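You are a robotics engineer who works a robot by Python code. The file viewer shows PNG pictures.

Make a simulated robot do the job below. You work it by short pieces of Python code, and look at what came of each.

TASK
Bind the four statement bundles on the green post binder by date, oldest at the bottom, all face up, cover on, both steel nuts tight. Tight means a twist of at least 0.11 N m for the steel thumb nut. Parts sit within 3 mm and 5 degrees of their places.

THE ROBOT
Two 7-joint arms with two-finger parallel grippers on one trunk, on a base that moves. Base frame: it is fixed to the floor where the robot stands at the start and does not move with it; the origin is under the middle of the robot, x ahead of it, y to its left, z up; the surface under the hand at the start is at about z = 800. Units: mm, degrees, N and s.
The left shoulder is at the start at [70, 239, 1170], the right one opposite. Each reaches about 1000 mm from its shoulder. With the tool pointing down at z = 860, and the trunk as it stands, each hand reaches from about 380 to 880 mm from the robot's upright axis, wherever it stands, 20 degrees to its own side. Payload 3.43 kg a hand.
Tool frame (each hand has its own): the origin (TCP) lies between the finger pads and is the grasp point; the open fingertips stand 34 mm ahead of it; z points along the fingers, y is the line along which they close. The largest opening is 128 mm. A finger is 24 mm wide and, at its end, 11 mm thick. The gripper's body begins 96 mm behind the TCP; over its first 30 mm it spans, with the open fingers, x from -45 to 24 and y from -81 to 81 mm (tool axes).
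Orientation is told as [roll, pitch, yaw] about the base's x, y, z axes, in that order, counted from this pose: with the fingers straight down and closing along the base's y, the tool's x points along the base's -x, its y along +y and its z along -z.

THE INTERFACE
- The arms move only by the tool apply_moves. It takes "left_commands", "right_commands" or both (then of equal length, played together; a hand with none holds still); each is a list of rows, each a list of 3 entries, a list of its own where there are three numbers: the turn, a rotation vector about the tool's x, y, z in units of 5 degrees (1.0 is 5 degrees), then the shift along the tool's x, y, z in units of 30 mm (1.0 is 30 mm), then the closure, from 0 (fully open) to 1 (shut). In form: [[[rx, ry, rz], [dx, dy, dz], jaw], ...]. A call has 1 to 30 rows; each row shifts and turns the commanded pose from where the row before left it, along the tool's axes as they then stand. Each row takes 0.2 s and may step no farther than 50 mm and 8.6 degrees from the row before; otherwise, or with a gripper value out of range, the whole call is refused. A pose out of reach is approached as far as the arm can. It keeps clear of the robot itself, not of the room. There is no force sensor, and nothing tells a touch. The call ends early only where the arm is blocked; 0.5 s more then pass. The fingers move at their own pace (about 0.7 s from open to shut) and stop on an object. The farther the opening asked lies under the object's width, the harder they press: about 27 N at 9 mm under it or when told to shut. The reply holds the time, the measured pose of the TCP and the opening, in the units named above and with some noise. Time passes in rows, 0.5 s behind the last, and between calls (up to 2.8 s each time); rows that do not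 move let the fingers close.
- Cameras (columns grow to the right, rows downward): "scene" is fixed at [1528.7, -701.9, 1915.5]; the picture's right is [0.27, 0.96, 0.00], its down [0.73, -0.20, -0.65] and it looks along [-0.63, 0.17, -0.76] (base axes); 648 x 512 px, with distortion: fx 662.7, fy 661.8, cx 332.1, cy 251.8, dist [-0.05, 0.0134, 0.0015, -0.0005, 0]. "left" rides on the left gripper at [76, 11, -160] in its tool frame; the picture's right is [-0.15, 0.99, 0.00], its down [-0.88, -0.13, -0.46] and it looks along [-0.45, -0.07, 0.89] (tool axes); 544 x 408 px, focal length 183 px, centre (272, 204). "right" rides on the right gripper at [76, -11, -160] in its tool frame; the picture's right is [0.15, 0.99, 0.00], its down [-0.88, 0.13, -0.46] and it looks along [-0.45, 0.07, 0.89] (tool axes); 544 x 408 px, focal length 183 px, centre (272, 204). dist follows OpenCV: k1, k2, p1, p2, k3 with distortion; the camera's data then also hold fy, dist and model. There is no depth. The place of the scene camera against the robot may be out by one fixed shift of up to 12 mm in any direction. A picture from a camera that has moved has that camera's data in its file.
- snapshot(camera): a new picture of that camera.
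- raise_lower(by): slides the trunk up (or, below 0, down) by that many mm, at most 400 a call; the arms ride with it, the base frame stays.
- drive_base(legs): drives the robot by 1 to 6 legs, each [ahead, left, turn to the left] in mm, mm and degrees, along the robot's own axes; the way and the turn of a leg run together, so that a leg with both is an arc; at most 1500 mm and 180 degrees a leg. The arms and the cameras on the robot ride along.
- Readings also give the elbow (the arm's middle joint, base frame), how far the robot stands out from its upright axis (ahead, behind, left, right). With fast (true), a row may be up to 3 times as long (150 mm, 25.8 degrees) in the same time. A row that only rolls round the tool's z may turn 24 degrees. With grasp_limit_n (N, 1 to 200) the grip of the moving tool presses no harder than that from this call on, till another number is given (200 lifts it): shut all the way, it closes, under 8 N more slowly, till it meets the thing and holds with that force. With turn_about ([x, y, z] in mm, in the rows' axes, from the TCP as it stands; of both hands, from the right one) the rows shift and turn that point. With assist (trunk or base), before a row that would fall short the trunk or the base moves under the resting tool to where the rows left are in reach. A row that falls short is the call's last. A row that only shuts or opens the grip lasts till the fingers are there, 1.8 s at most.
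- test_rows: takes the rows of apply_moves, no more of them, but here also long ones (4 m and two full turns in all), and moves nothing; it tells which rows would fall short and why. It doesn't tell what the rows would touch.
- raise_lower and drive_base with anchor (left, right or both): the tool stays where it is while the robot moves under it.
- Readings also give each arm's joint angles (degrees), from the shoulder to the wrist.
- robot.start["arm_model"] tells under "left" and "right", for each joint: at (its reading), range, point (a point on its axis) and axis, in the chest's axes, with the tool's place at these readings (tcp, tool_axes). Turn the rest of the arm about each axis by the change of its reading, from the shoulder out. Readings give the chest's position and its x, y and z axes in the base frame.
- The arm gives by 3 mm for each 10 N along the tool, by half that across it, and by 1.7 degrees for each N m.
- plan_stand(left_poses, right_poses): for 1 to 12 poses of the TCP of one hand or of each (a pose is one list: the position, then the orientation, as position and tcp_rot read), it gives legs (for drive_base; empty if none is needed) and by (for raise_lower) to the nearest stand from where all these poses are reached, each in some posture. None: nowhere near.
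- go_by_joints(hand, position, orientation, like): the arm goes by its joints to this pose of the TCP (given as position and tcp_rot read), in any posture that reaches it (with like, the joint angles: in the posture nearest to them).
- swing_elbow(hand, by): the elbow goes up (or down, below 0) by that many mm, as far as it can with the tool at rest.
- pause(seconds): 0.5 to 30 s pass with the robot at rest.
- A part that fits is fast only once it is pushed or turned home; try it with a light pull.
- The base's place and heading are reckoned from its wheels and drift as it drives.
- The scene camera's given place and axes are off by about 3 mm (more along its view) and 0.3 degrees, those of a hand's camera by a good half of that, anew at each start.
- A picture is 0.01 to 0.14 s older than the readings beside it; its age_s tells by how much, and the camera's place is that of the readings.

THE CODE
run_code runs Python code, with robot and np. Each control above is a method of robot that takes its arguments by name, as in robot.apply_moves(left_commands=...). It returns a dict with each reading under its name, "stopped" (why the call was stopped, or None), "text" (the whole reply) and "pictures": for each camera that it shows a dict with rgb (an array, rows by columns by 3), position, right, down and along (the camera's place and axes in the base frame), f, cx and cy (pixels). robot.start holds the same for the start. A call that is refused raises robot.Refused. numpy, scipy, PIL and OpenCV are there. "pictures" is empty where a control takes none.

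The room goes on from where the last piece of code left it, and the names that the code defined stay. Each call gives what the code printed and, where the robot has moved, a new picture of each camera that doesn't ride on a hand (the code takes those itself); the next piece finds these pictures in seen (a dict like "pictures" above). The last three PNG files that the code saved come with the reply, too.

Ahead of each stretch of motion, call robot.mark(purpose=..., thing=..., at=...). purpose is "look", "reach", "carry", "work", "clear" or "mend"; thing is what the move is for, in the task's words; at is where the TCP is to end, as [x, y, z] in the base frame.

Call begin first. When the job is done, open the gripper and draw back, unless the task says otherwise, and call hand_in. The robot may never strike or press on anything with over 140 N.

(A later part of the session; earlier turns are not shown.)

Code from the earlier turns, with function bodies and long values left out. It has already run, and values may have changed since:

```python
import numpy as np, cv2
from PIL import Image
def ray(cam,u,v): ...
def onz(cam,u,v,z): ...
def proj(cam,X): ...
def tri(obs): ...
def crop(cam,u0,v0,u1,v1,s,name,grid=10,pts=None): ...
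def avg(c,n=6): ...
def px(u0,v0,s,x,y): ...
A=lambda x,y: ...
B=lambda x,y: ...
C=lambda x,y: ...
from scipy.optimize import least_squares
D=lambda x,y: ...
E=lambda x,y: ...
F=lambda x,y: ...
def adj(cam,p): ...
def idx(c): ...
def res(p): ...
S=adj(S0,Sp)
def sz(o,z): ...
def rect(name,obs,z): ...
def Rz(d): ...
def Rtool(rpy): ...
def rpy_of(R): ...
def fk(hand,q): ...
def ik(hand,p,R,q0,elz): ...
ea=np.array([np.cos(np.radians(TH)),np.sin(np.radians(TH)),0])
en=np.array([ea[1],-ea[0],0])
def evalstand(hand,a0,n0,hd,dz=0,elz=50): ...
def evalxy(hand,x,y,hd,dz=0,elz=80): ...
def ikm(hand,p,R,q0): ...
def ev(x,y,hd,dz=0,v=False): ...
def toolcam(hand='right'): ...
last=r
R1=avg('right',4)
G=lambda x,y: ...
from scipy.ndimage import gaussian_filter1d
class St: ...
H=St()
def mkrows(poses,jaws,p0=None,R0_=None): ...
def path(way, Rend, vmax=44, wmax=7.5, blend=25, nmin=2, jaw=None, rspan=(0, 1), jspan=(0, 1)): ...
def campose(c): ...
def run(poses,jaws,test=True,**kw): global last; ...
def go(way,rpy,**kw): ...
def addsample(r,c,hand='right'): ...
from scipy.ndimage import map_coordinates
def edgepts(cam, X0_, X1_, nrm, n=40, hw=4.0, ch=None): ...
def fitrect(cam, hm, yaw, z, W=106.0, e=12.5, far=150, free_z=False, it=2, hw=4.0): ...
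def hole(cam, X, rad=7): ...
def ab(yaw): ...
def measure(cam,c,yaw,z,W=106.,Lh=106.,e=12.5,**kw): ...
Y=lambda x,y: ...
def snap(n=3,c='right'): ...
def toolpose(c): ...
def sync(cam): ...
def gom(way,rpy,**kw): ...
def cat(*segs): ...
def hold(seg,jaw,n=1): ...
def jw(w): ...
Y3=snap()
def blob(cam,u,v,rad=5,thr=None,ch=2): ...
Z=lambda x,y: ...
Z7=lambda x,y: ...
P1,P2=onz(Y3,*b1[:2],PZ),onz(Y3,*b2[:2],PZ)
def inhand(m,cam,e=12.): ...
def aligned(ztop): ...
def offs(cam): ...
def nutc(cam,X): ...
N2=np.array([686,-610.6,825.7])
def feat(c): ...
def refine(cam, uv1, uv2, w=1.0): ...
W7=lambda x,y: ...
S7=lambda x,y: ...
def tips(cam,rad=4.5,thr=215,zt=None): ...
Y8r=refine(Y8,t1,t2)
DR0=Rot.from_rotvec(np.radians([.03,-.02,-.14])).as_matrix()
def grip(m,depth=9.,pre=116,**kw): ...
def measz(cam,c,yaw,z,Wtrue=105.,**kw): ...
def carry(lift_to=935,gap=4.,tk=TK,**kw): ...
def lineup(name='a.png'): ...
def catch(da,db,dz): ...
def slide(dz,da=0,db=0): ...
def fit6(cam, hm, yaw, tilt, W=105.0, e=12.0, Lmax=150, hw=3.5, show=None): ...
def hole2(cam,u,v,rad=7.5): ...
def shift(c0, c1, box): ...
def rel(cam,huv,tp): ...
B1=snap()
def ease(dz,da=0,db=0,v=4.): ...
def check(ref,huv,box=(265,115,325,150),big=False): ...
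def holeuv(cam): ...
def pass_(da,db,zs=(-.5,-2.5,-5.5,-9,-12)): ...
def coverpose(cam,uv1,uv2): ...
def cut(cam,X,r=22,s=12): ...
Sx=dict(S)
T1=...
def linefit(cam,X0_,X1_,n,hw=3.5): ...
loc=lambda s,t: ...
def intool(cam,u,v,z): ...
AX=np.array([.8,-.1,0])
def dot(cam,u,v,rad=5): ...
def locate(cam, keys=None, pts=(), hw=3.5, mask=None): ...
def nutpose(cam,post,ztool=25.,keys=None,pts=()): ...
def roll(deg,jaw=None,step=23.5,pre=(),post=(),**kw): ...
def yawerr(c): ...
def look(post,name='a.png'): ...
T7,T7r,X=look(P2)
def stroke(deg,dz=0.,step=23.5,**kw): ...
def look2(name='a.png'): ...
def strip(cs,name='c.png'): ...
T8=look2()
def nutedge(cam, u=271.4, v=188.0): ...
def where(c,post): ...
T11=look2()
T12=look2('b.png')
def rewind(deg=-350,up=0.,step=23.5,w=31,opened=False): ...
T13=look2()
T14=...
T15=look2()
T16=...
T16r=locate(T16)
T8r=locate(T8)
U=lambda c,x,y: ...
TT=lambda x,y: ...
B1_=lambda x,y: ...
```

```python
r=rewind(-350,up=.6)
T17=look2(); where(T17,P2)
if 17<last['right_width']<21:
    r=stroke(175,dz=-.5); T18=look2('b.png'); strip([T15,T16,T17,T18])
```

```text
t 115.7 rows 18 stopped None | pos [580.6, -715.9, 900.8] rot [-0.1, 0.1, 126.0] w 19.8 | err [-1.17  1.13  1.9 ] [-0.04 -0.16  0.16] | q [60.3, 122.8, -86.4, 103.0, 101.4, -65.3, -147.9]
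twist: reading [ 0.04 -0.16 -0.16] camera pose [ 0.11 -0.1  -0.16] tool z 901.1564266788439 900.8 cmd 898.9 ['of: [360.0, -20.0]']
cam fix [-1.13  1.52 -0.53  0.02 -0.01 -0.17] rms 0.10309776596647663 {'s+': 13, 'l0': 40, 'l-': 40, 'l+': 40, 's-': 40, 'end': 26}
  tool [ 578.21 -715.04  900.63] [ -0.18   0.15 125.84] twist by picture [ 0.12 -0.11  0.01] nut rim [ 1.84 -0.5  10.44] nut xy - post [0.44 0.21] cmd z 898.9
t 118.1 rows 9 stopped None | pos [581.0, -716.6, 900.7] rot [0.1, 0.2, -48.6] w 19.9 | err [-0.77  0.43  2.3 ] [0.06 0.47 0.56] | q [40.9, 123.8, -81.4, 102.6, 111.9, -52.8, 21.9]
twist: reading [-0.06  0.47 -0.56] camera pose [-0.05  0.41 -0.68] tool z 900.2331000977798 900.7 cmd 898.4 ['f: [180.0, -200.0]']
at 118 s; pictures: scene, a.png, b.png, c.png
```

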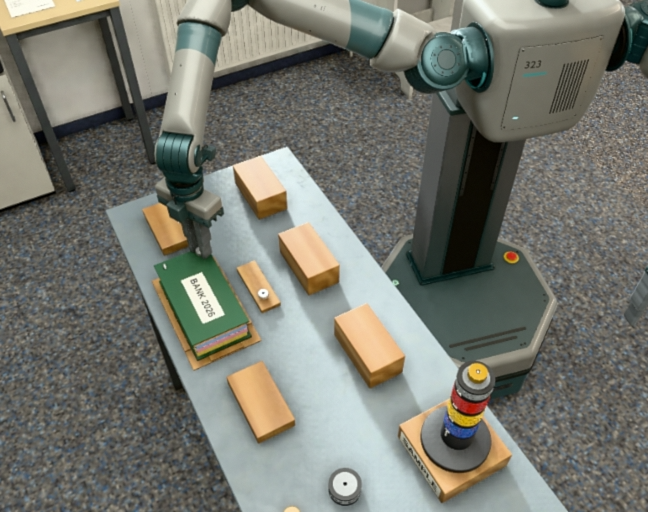

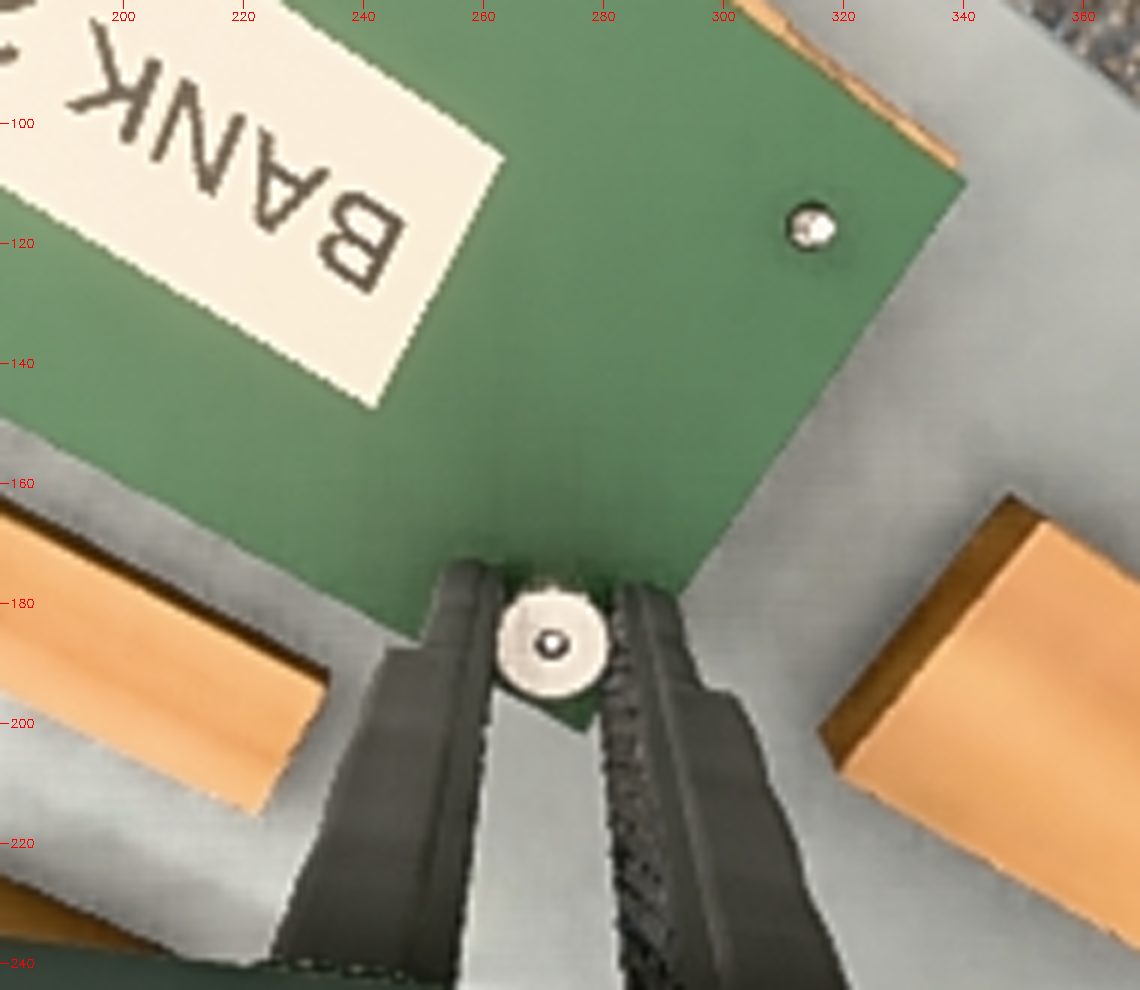

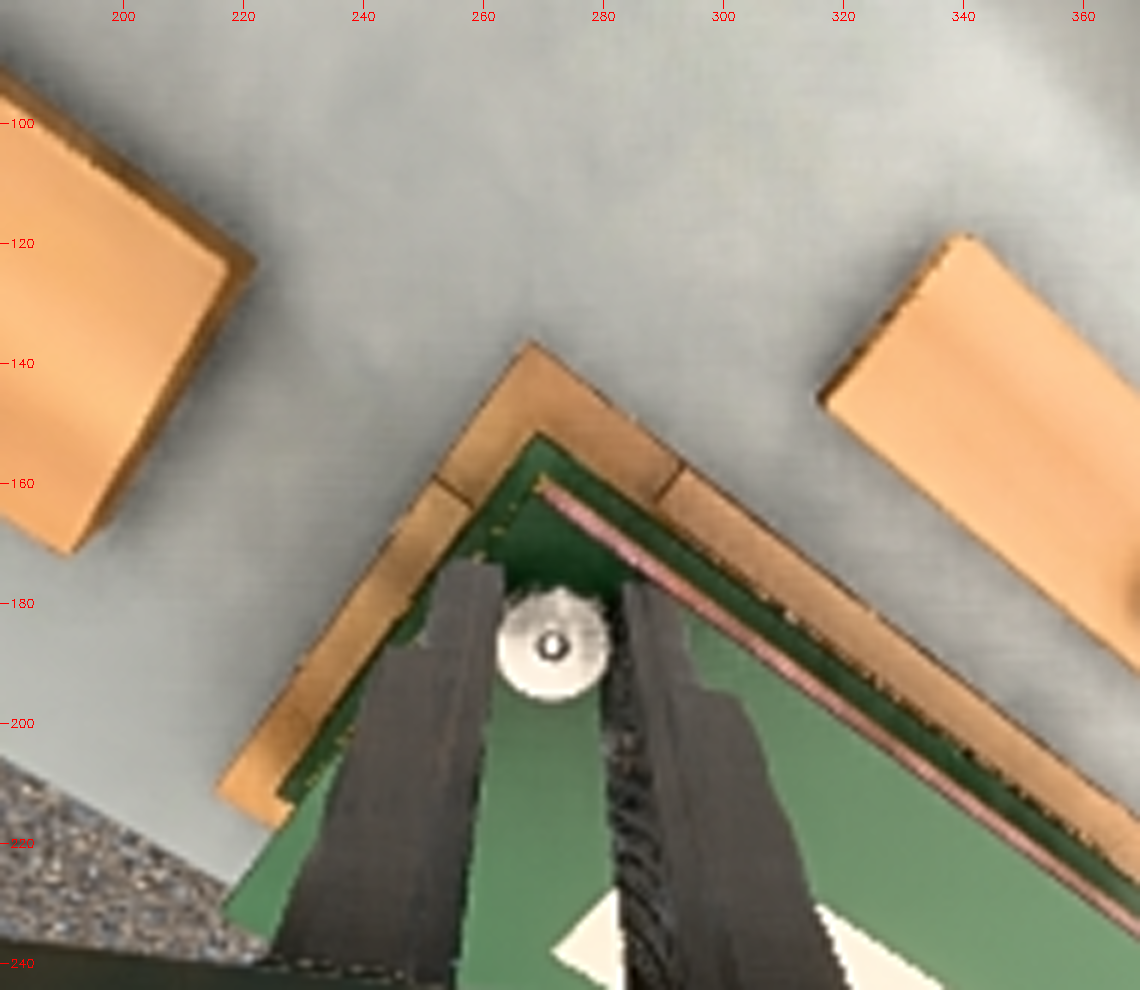

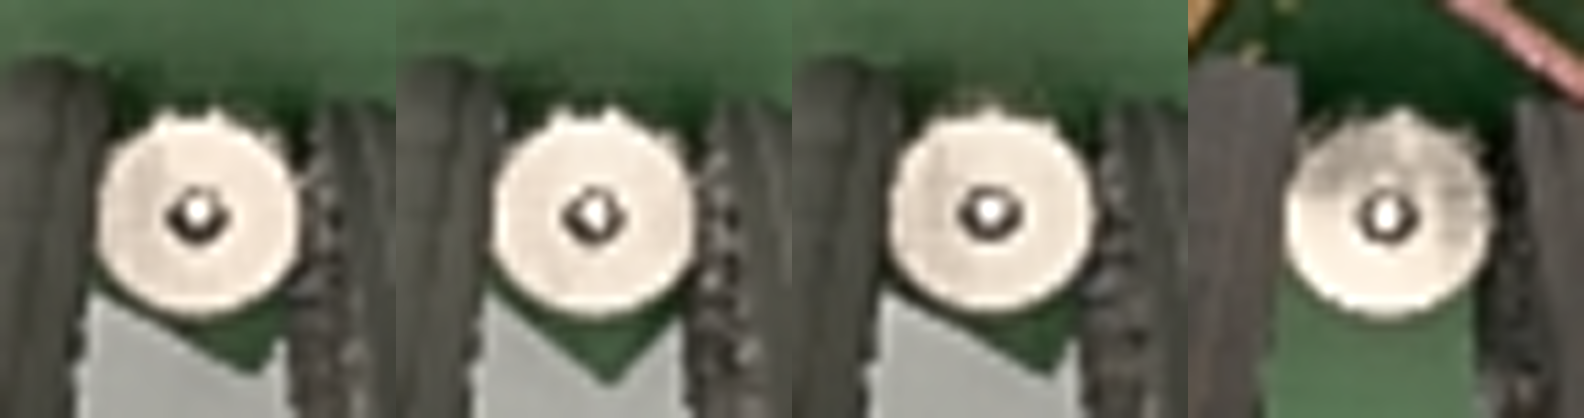

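```python
def relrot(c0,c1,zs=(803,863)):
    # turn of the hand between two pictures, from features of the room
    g=lambda c:cv2.cvtColor(c['rgb'],cv2.COLOR_RGB2GRAY)
    m=np.zeros((408,544),np.uint8); m[6:225,6:538]=255; m[160:,215:330]=0
    p0=cv2.goodFeaturesToTrack(g(c0),400,.005,5,mask=m,blockSize=5)
    p1,ok,_=cv2.calcOpticalFlowPyrLK(g(c0),g(c1),p0,None,winSize=(15,15),maxLevel=1,criteria=(3,50,.001))
    p0,p1=p0[ok[:,0]==1,0],p1[ok[:,0]==1,0]
    X=np.array([onz(c0,u,v,805.) for u,v in p0]); aa,nn=X@ea,X@en
    on=(aa>125)&(nn>495)&(nn<960)
    X=np.array([x if o_ else onz(c0,u,v,0.) for x,o_,(u,v) in zip(X,on,p0)])
    f=lambda q:(proj(adj(c0,q),X)-p1).ravel()
    s=least_squares(f,np.zeros(6),loss='cauchy',f_scale=.15); J=s.jac; cov=np.linalg.inv(J.T@J)*np.median(np.abs(s.fun))**2*2.2
    print('relative camera move',s.x.round(3).tolist(),'+-',np.sqrt(np.diag(cov))[5].round(3),'n',len(X),int(on.sum())); return s.x
print('check on the free nut:'); relrot(T11,T12)
robot.mark(purpose='clear',thing='first steel thumb nut',at=[580,-716,935])
r=run([(H.p.copy(),H.R)],[jw(31)])
T19=look2('b.png'); x=relrot(T18,T19); print('twist that was on the nut: %.2f N m'%(-x[5]/1.7))
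```

```text
check on the free nut:
relative camera move [0.282, -1.364, -0.404, 0.078, 0.057, -0.03] +- 0.001 n 400 58
t 118.7 rows 1 stopped None | pos [580.5, -716.4, 902.5] rot [-0.3, -0.1, -49.1] w 30.8 | err [-1.27  0.63  4.1 ] [-0.34  0.17  0.06] | q [40.5, 123.8, -81.1, 102.9, 111.4, -52.6, 22.9]
twist: reading [ 0.34  0.17 -0.06] camera pose [ 0.32  0.16 -0.05] tool z 901.6815801628503 902.5 cmd 898.4 ['f: [180.0, -200.0]']
relative camera move [0.583, 1.156, 0.766, -0.439, 0.17, -0.621] +- 0.002 n 400 114
twist that was on the nut: 0.37 N m
at 119 s; pictures: scene, b.png
```

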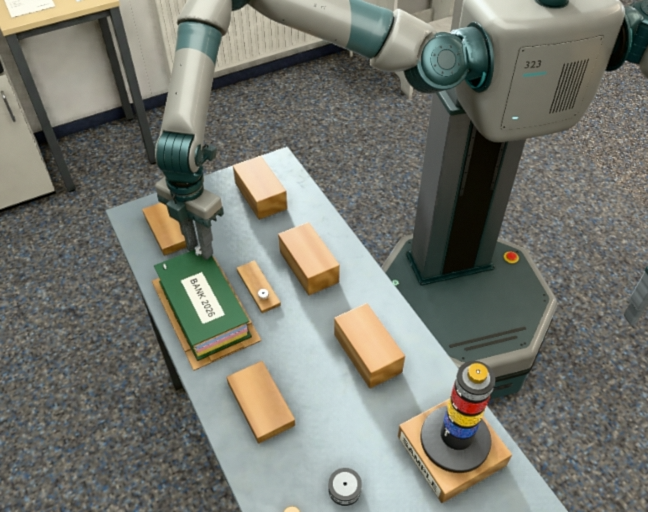

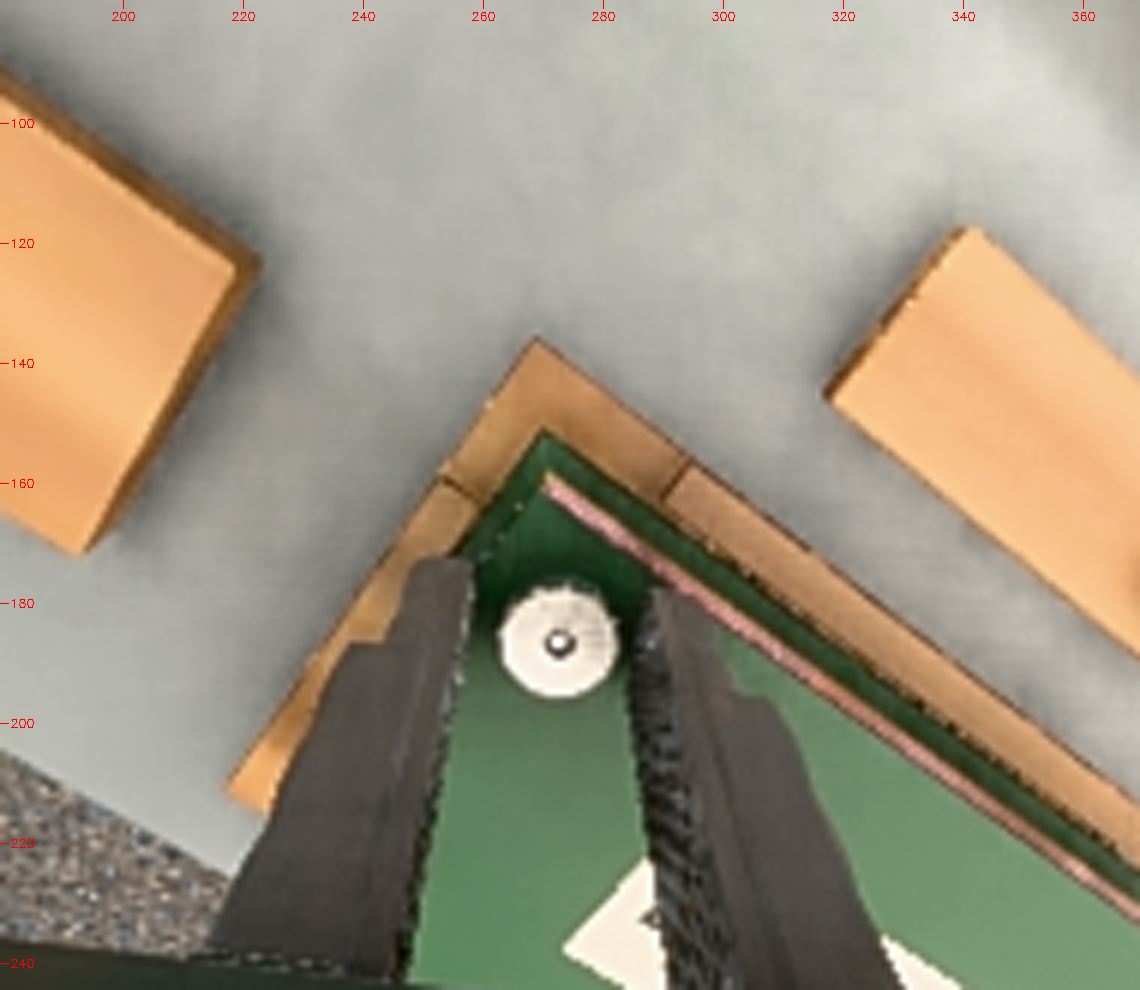

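```python
H.dp,H.dR=np.array([2.7,-.2,-2.4]),DR0.copy()
N2=np.array([686.3,-610.5,825.8]); st_=H.p-H.dp
robot.mark(purpose='reach',thing='second steel thumb nut',at=[686,-610,851])
s=gom([st_+[0,0,28],N2+[0,0,100],N2+[0,0,46]],[0,0,40.],blend=18,rspan=(.05,.95),wmax=8.4,jaw=jw(44),jspan=(.15,.6))
for q,j in zip(*s): print(q[0],rpy_of(q[1]).round(0),round(128*(1-j)))
r=run(*s)
if r:
    V1=snap(); p,R=sync(V1); print(nutc(V1,N2))
    crop(V1,170,40,390,250,6,'a.png',grid=20,pts=proj(V1,[N2]))
    crop(avg('scene',6),140,220,300,380,7,'b.png')
```

```text
[ 581.78 -717.02  902.88] [  0.  -0. -49.] 31
[ 582.19 -716.6   915.74] [  0.  -0. -46.] 31
[ 589.01 -709.85  925.52] [  0.  -0. -38.] 31
[ 602.55 -696.42  925.82] [  0.  -0. -30.] 34
[ 616.57 -682.52  925.43] [ -0.  -0. -21.] 36
[ 630.59 -668.61  925.03] [ -0.  -0. -13.] 39
[ 644.61 -654.71  924.64] [-0. -0. -5.] 41
[ 658.63 -640.81  924.25] [-0. -0.  4.] 44
[ 672.64 -626.92  923.84] [-0. -0. 12.] 44
[ 685.12 -614.55  921.31] [-0. -0. 20.] 44
[ 688.91 -610.78  906.81] [-0. -0. 29.] 44
[ 689.   -610.7   887.35] [ 0. -0. 37.] 44
[ 689.   -610.7   873.89] [ 0. -0. 40.] 44
[ 689.  -610.7  869.4] [ 0. -0. 40.] 44
t 121.9 rows 14 stopped None | pos [686.1, -610.0, 874.7] rot [0.2, 0.0, 40.0] w 44.1 | err [-2.9  0.7  5.3] [0.19 0.03 0.14] | q [41.4, 113.4, -70.6, 115.8, 95.4, -58.9, -36.0]
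tool [ 686.08 -610.57  873.38] [ 0.12  0.03 39.98] cmd-meas [ 2.92 -0.13 -3.98] [-0.04 -0.12 -0.12]
[ 686.29 -610.52  825.8 ]
at 122 s; pictures: scene, a.png, b.png
```

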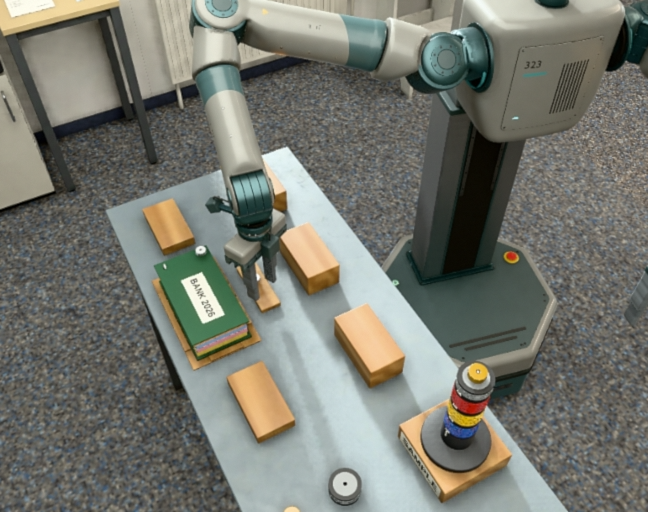

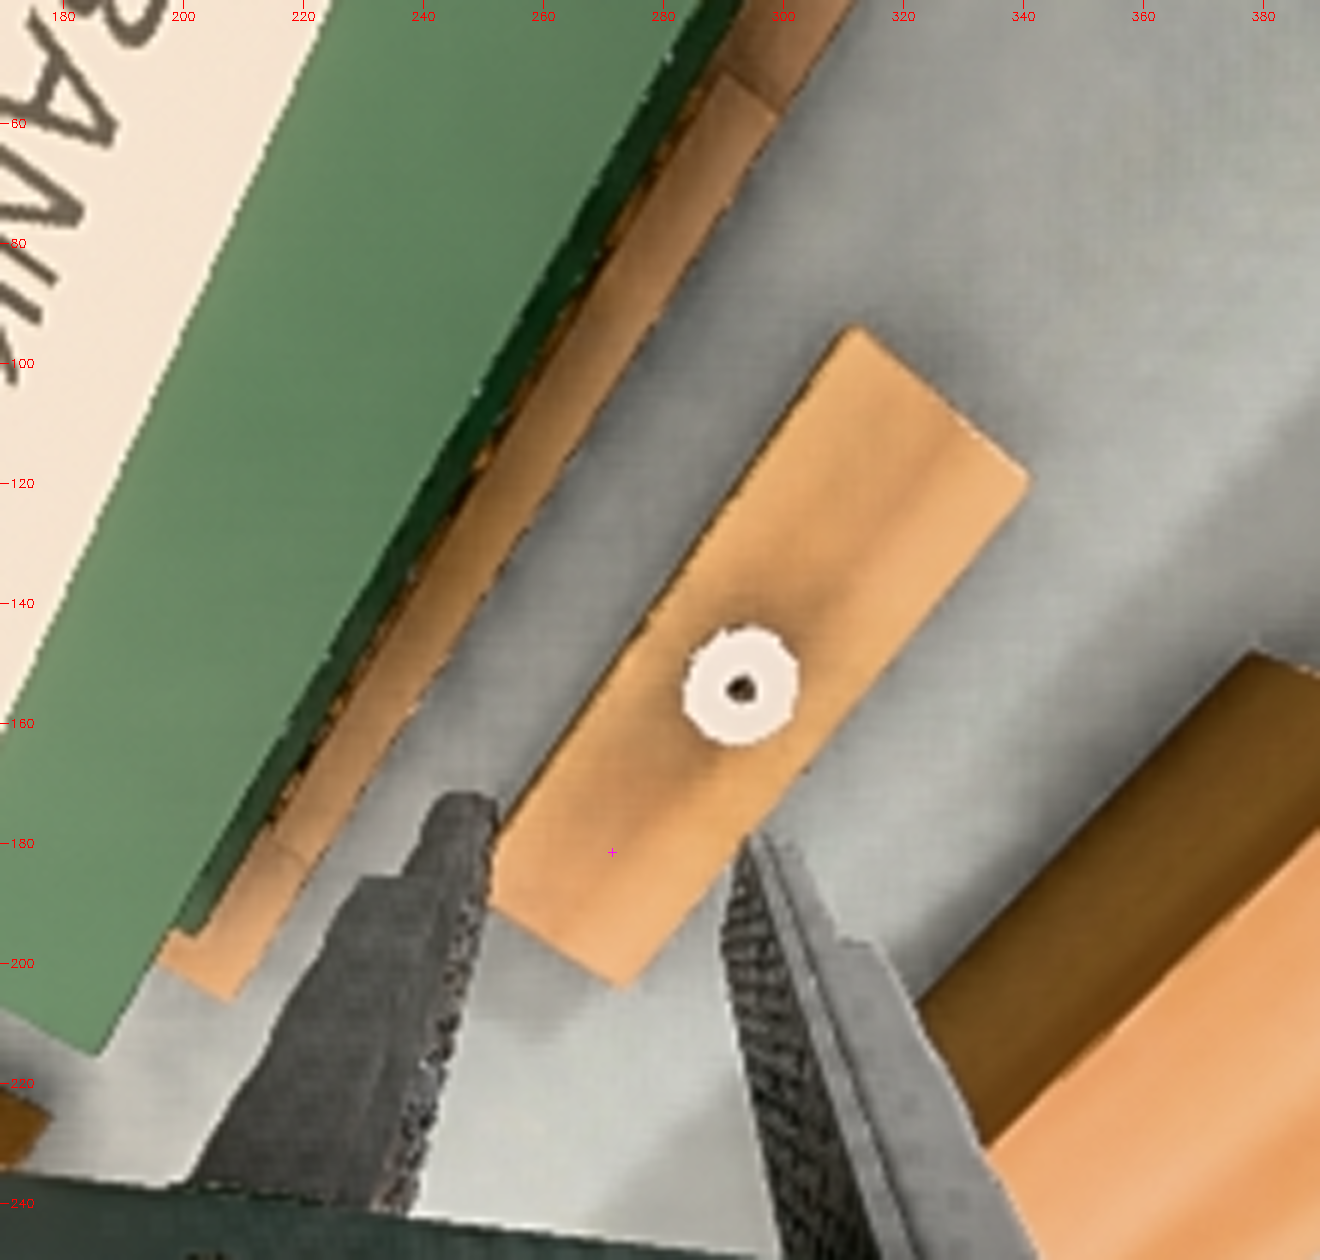

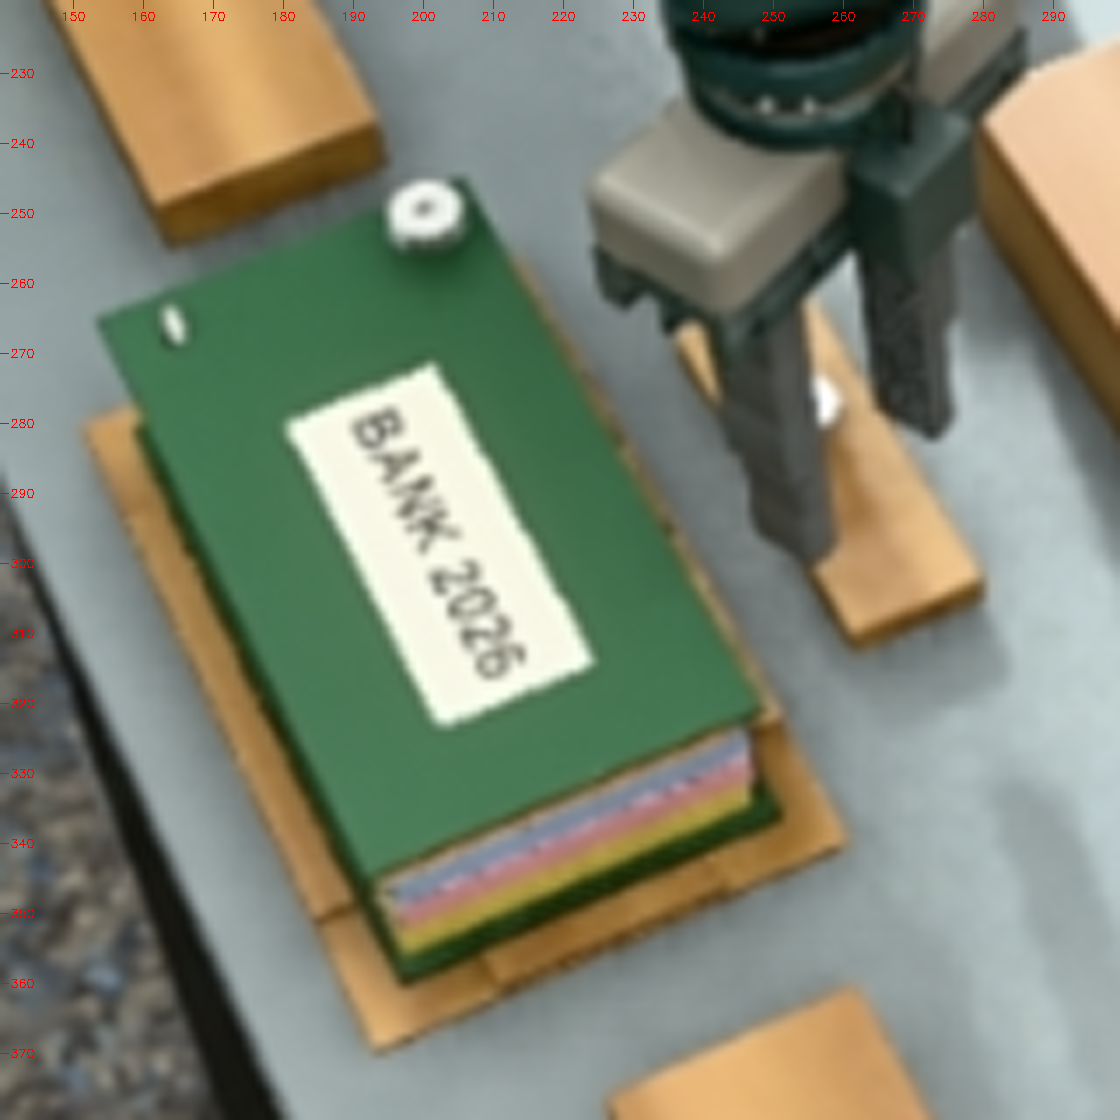

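```python
V2=snap(4); uv=dot(V2,293,154); print(uv,dot(V1,293,154))
X=onz(V2,*uv,825.8); print('nut now at',X,'moved',X-N2)
Sx['rgb']=avg('scene',8)['rgb']
crop(Sx,235,255,285,315,16,'b.png',pts=proj(S,[X+[4.3,-.4,-3.4]]))
Image.fromarray(np.hstack([cut(V2,X,18,18),cut(T1,N2+[3.4,-.5,0],18,18)])).save('a.png')
im=V2['rgb'].astype(float).min(-1); pts=[]
for ang in np.radians(np.arange(0,360,6)):
    s=np.arange(6,13,.05); val=map_coordinates(im,[uv[1]+s*np.sin(ang),uv[0]+s*np.cos(ang)],order=1); k=np.argmin(np.gradient(gaussian_filter1d(val,6)))
    pts.append(onz(V2,uv[0]+s[k]*np.cos(ang),uv[1]+s[k]*np.sin(ang),825.8)[:2])
pts=np.array(pts); print('rim',least_squares(lambda x:np.linalg.norm(pts-x[:2],axis=1)-x[2],[X[0],X[1],10.5],loss='soft_l1',f_scale=.2).x)
crop(V2,0,0,544,260,3,'c.png',grid=50)
```

```text
(np.float64(293.11939571806977), np.float64(154.4214430663511)) (np.float64(293.12103265437713), np.float64(154.4214732365586))
nut now at [ 646.68 -618.48  825.8 ] moved [-39.62  -7.98   0.  ]
rim [ 646.58 -618.71   10.69]
at 122 s; pictures: b.png, a.png, c.png
```

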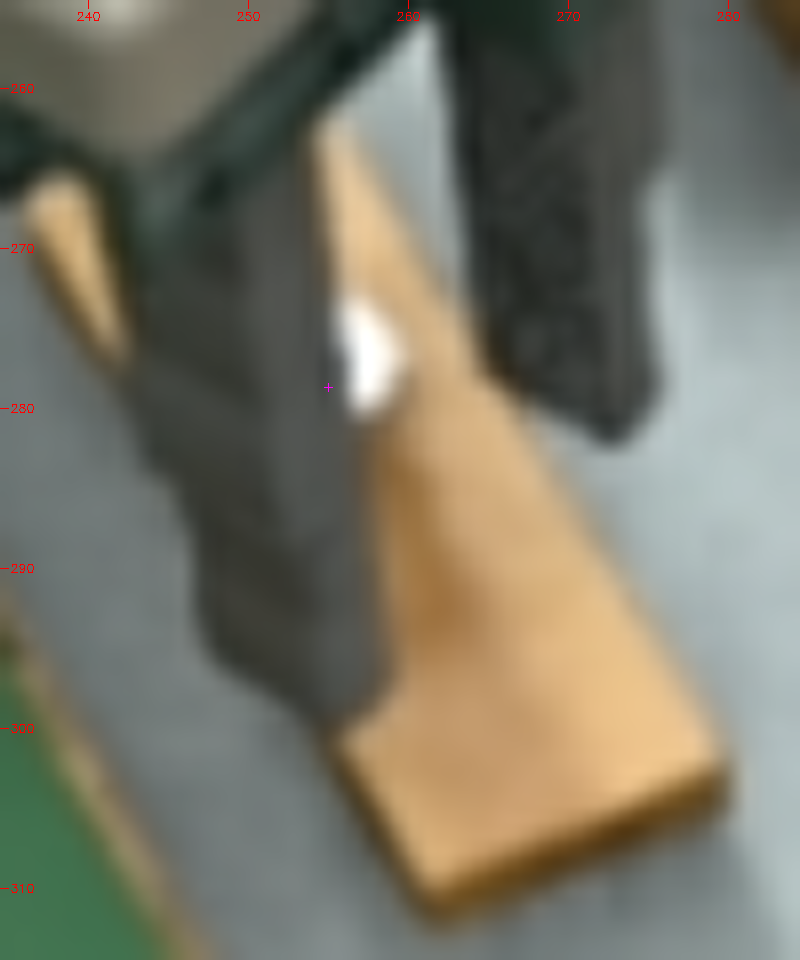

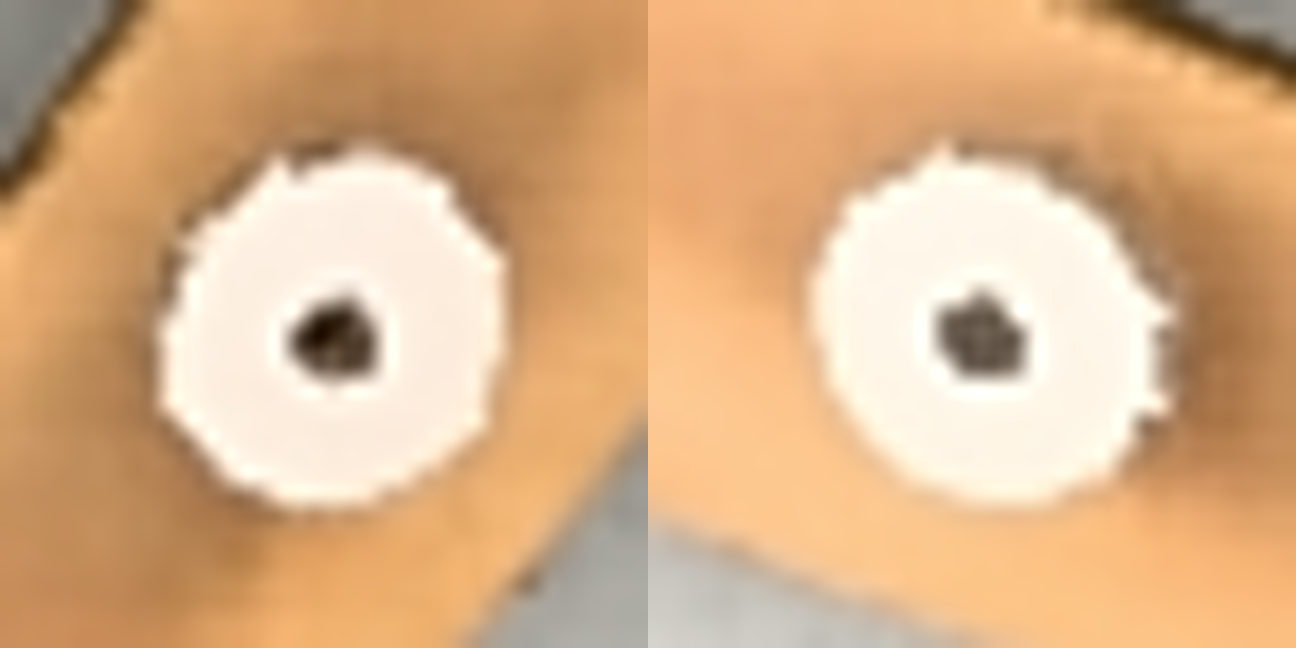

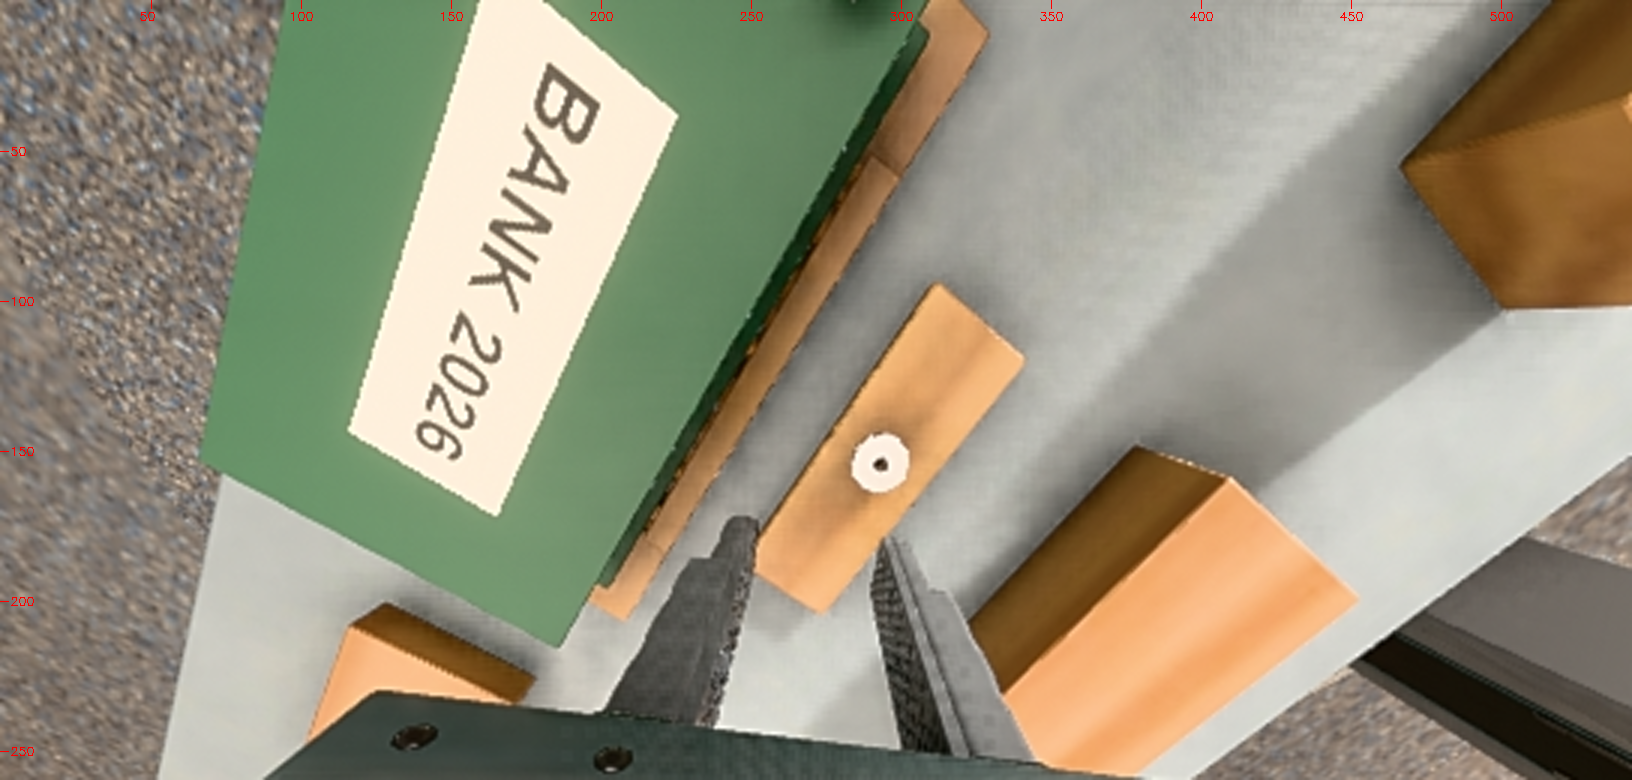

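```python
N2=X.copy(); p,R=toolpose(V2)
robot.mark(purpose='reach',thing='second steel thumb nut',at=[647,-618,851])
d=N2-(p+R@(AX+[0,0,25])); d[2]=-3
r=run(*path([H.p+d],DR0@Rtool([0,0,62.]),vmax=20,wmax=8.4))
V3=snap(4); p,R=toolpose(V3); uv=dot(V3,*proj(V3,N2)[0]); X=onz(V3,*uv,825.8); d=X-(p+R@(AX+[0,0,25])); print(uv,X,d)
crop(V3,220,130,330,230,10,'a.png',pts=[uv])
```

```text
t 123.4 rows 4 stopped None | pos [648.4, -617.5, 868.2] rot [0.1, -0.1, 62.2] w 44.1 | err [-1.79  0.55  1.8 ] [ 0.1  -0.06  0.34] | q [43.7, 117.4, -77.2, 117.4, 95.5, -54.8, -61.8]
(np.float64(269.35230695738164), np.float64(182.60527098991685)) [ 650.13 -619.19  825.8 ] [  2.82  -0.45 -17.61]
at 123 s; pictures: scene, a.png
```

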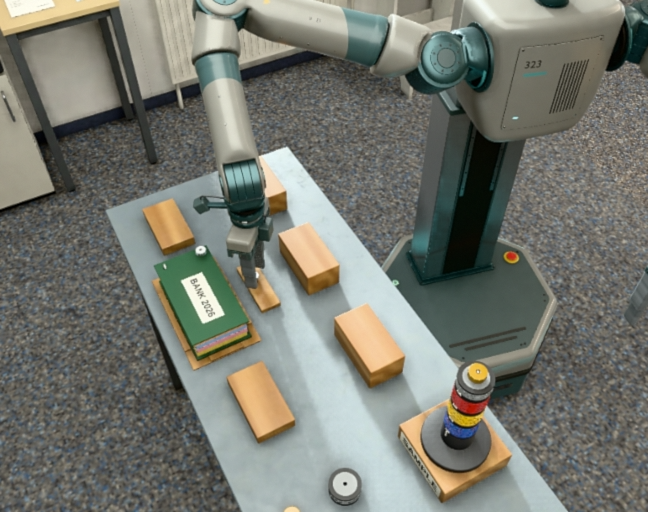

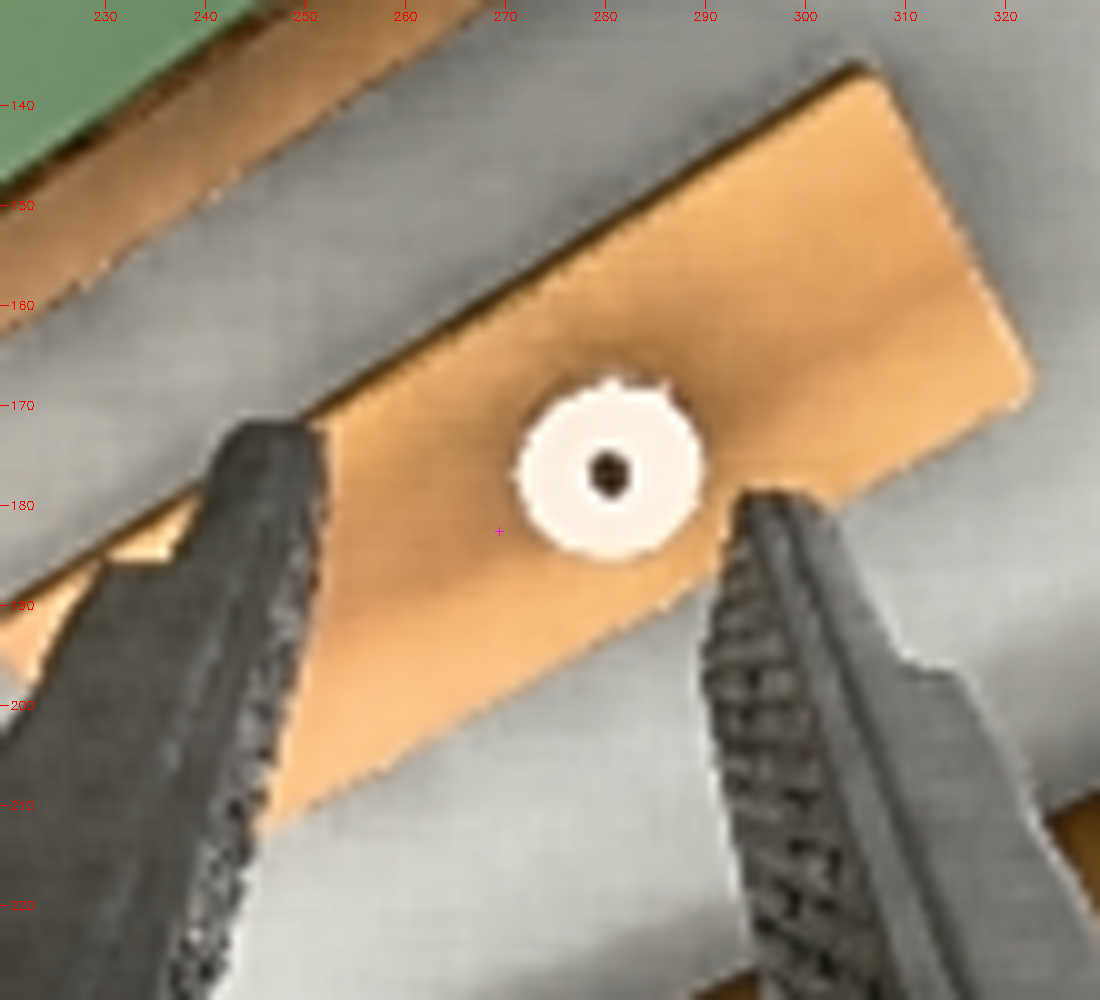

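```python
uv=dot(V3,280.3,176.8); X3=onz(V3,*uv,825.8); print(uv,X3,X3-N2)
r=robot.pause(seconds=1.0); last=r; print(r['time_s'])
V4=snap(4); uv4=dot(V4,*uv); X4=onz(V4,*uv4,825.8); print(uv4,X4)
crop(V4,220,130,330,230,10,'a.png',pts=[uv4])
```

```text
(np.float64(280.4755420371087), np.float64(176.95346039492384)) [ 635.58 -621.45  825.8 ] [-11.1   -2.97   0.  ]
124.4
(np.float64(280.4362019926472), np.float64(176.7518945903785)) [ 635.54 -621.54  825.8 ]
at 124 s; pictures: scene, a.png
```

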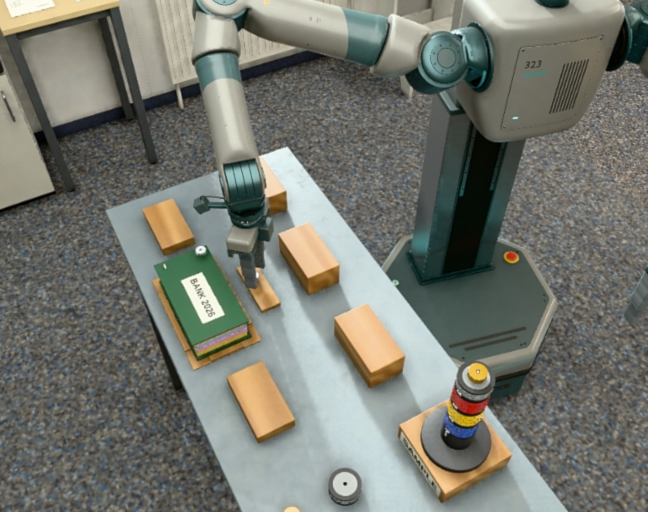

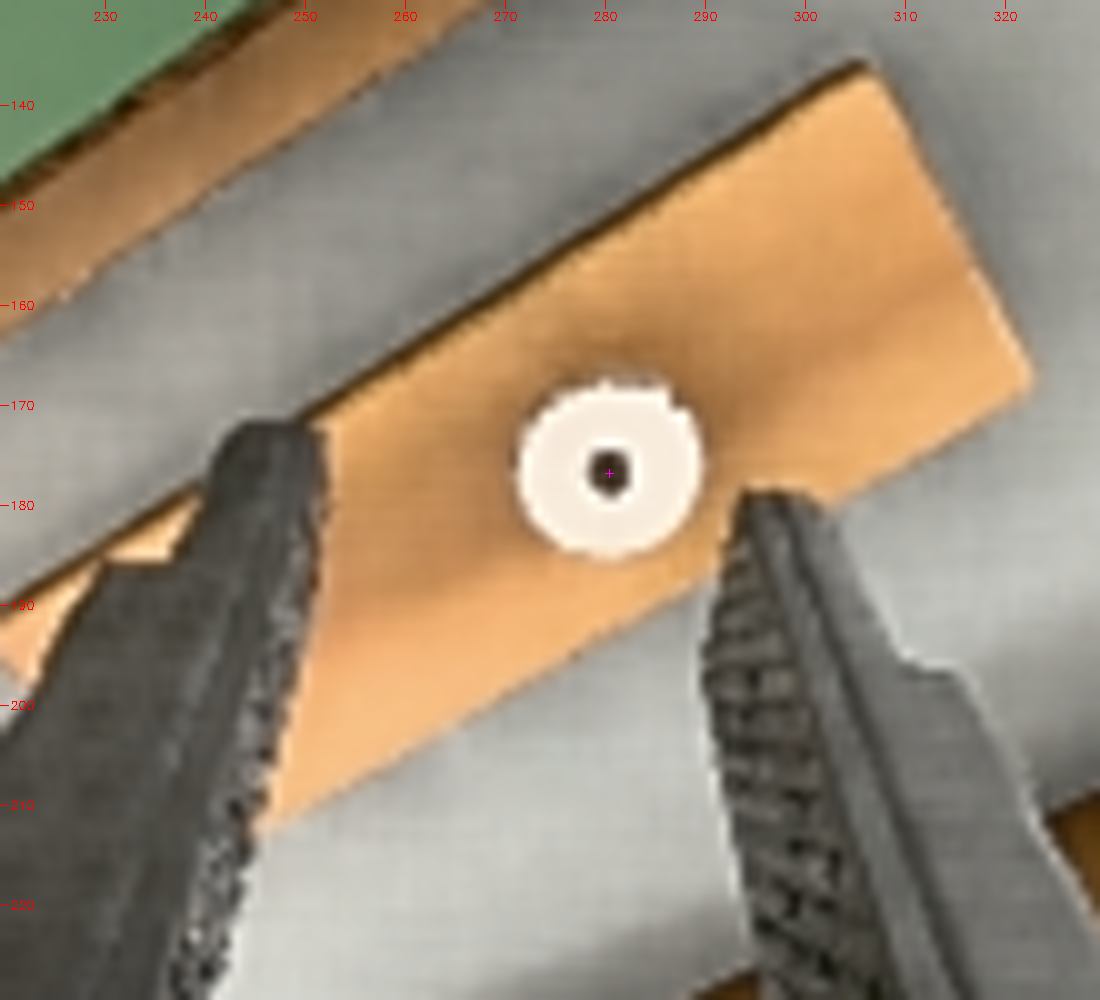

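```python
V5=snap(4)
p,R=toolpose(V5); print(p,rpy_of(R))
uv=dot(V5,280.4,176.8); print(uv)
X5=onz(V5,*uv,825.8); print(X5)
d=X5-(p+R@(AX+[0,0,25])); print(d)
Image.fromarray(V5['rgb']).resize((1088,816),Image.LANCZOS).save('a.png')
crop(V5,200,110,350,250,6,'b.png',grid=20)
```

```text
[ 647.6  -617.78  868.19] [ 0.01 -0.07 62.15]
(np.float64(280.43775051010584), np.float64(176.7491170916039))
[ 635.54 -621.54  825.8 ]
[-11.79  -3.03 -17.39]
at 124 s; pictures: a.png, b.png
```

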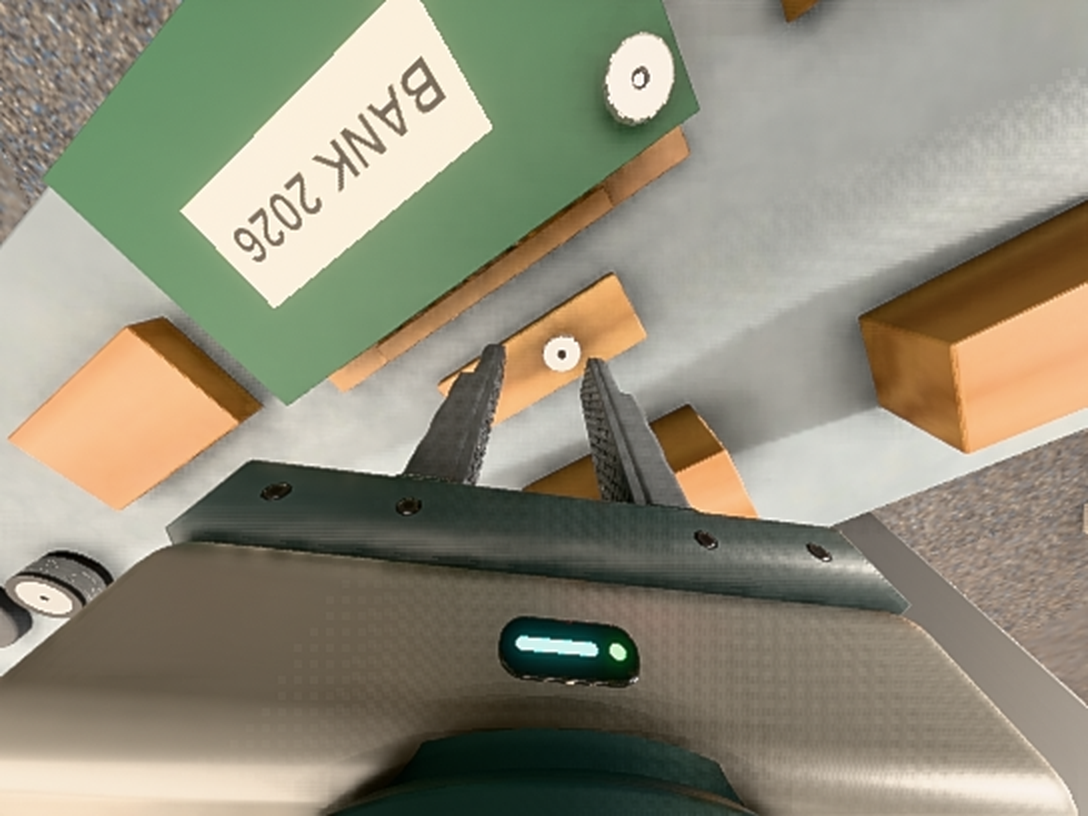

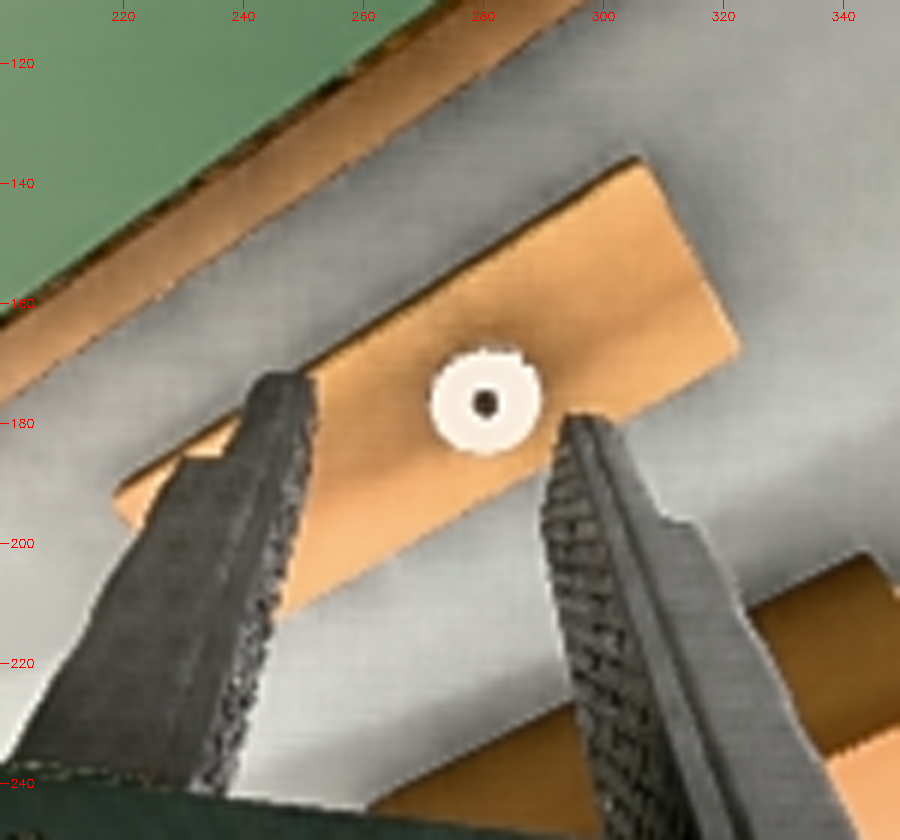

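```python
robot.mark(purpose="reach",thing="second steel thumb nut",at=[float(x) for x in (p+d).round(0)])
s=path([H.p+[d[0],d[1],-3],H.p+d],H.R,vmax=10,blend=6,jaw=jw(32),jspan=(.55,1))
for q,j in zip(*s): print(q[0]-H.p,128*(1-j))
r=run(*cat(s,hold(s,1.0)))
G2=snap(4)
print(toolpose(G2)[0]); uv=dot(G2,271.4,188); print(uv,intool(G2,*uv,25),nutedge(G2))
crop(G2,200,110,350,250,6,'b.png',grid=20)
```

```text
[-3.2  -0.82 -0.81] 44.0
[-11.01  -2.83  -4.56] 44.0
[-11.79  -3.03 -13.99] 35.36700336700336
[-11.79  -3.03 -17.39] 32.0
t 126.0 rows 5 stopped None | pos [636.3, -620.0, 853.5] rot [0.1, -0.2, 62.1] w 19.9 | err [-2.1   1.08  4.49] [ 0.1  -0.16  0.24] | q [43.4, 117.3, -80.3, 117.0, 94.5, -51.9, -62.4]
[ 635.53 -620.67  852.85]
(np.float64(271.46690853978413), np.float64(187.48609980695656)) [ 1.23 -0.48 25.  ] [ 1.57 -0.22 10.29]
at 126 s; pictures: scene, b.png
```

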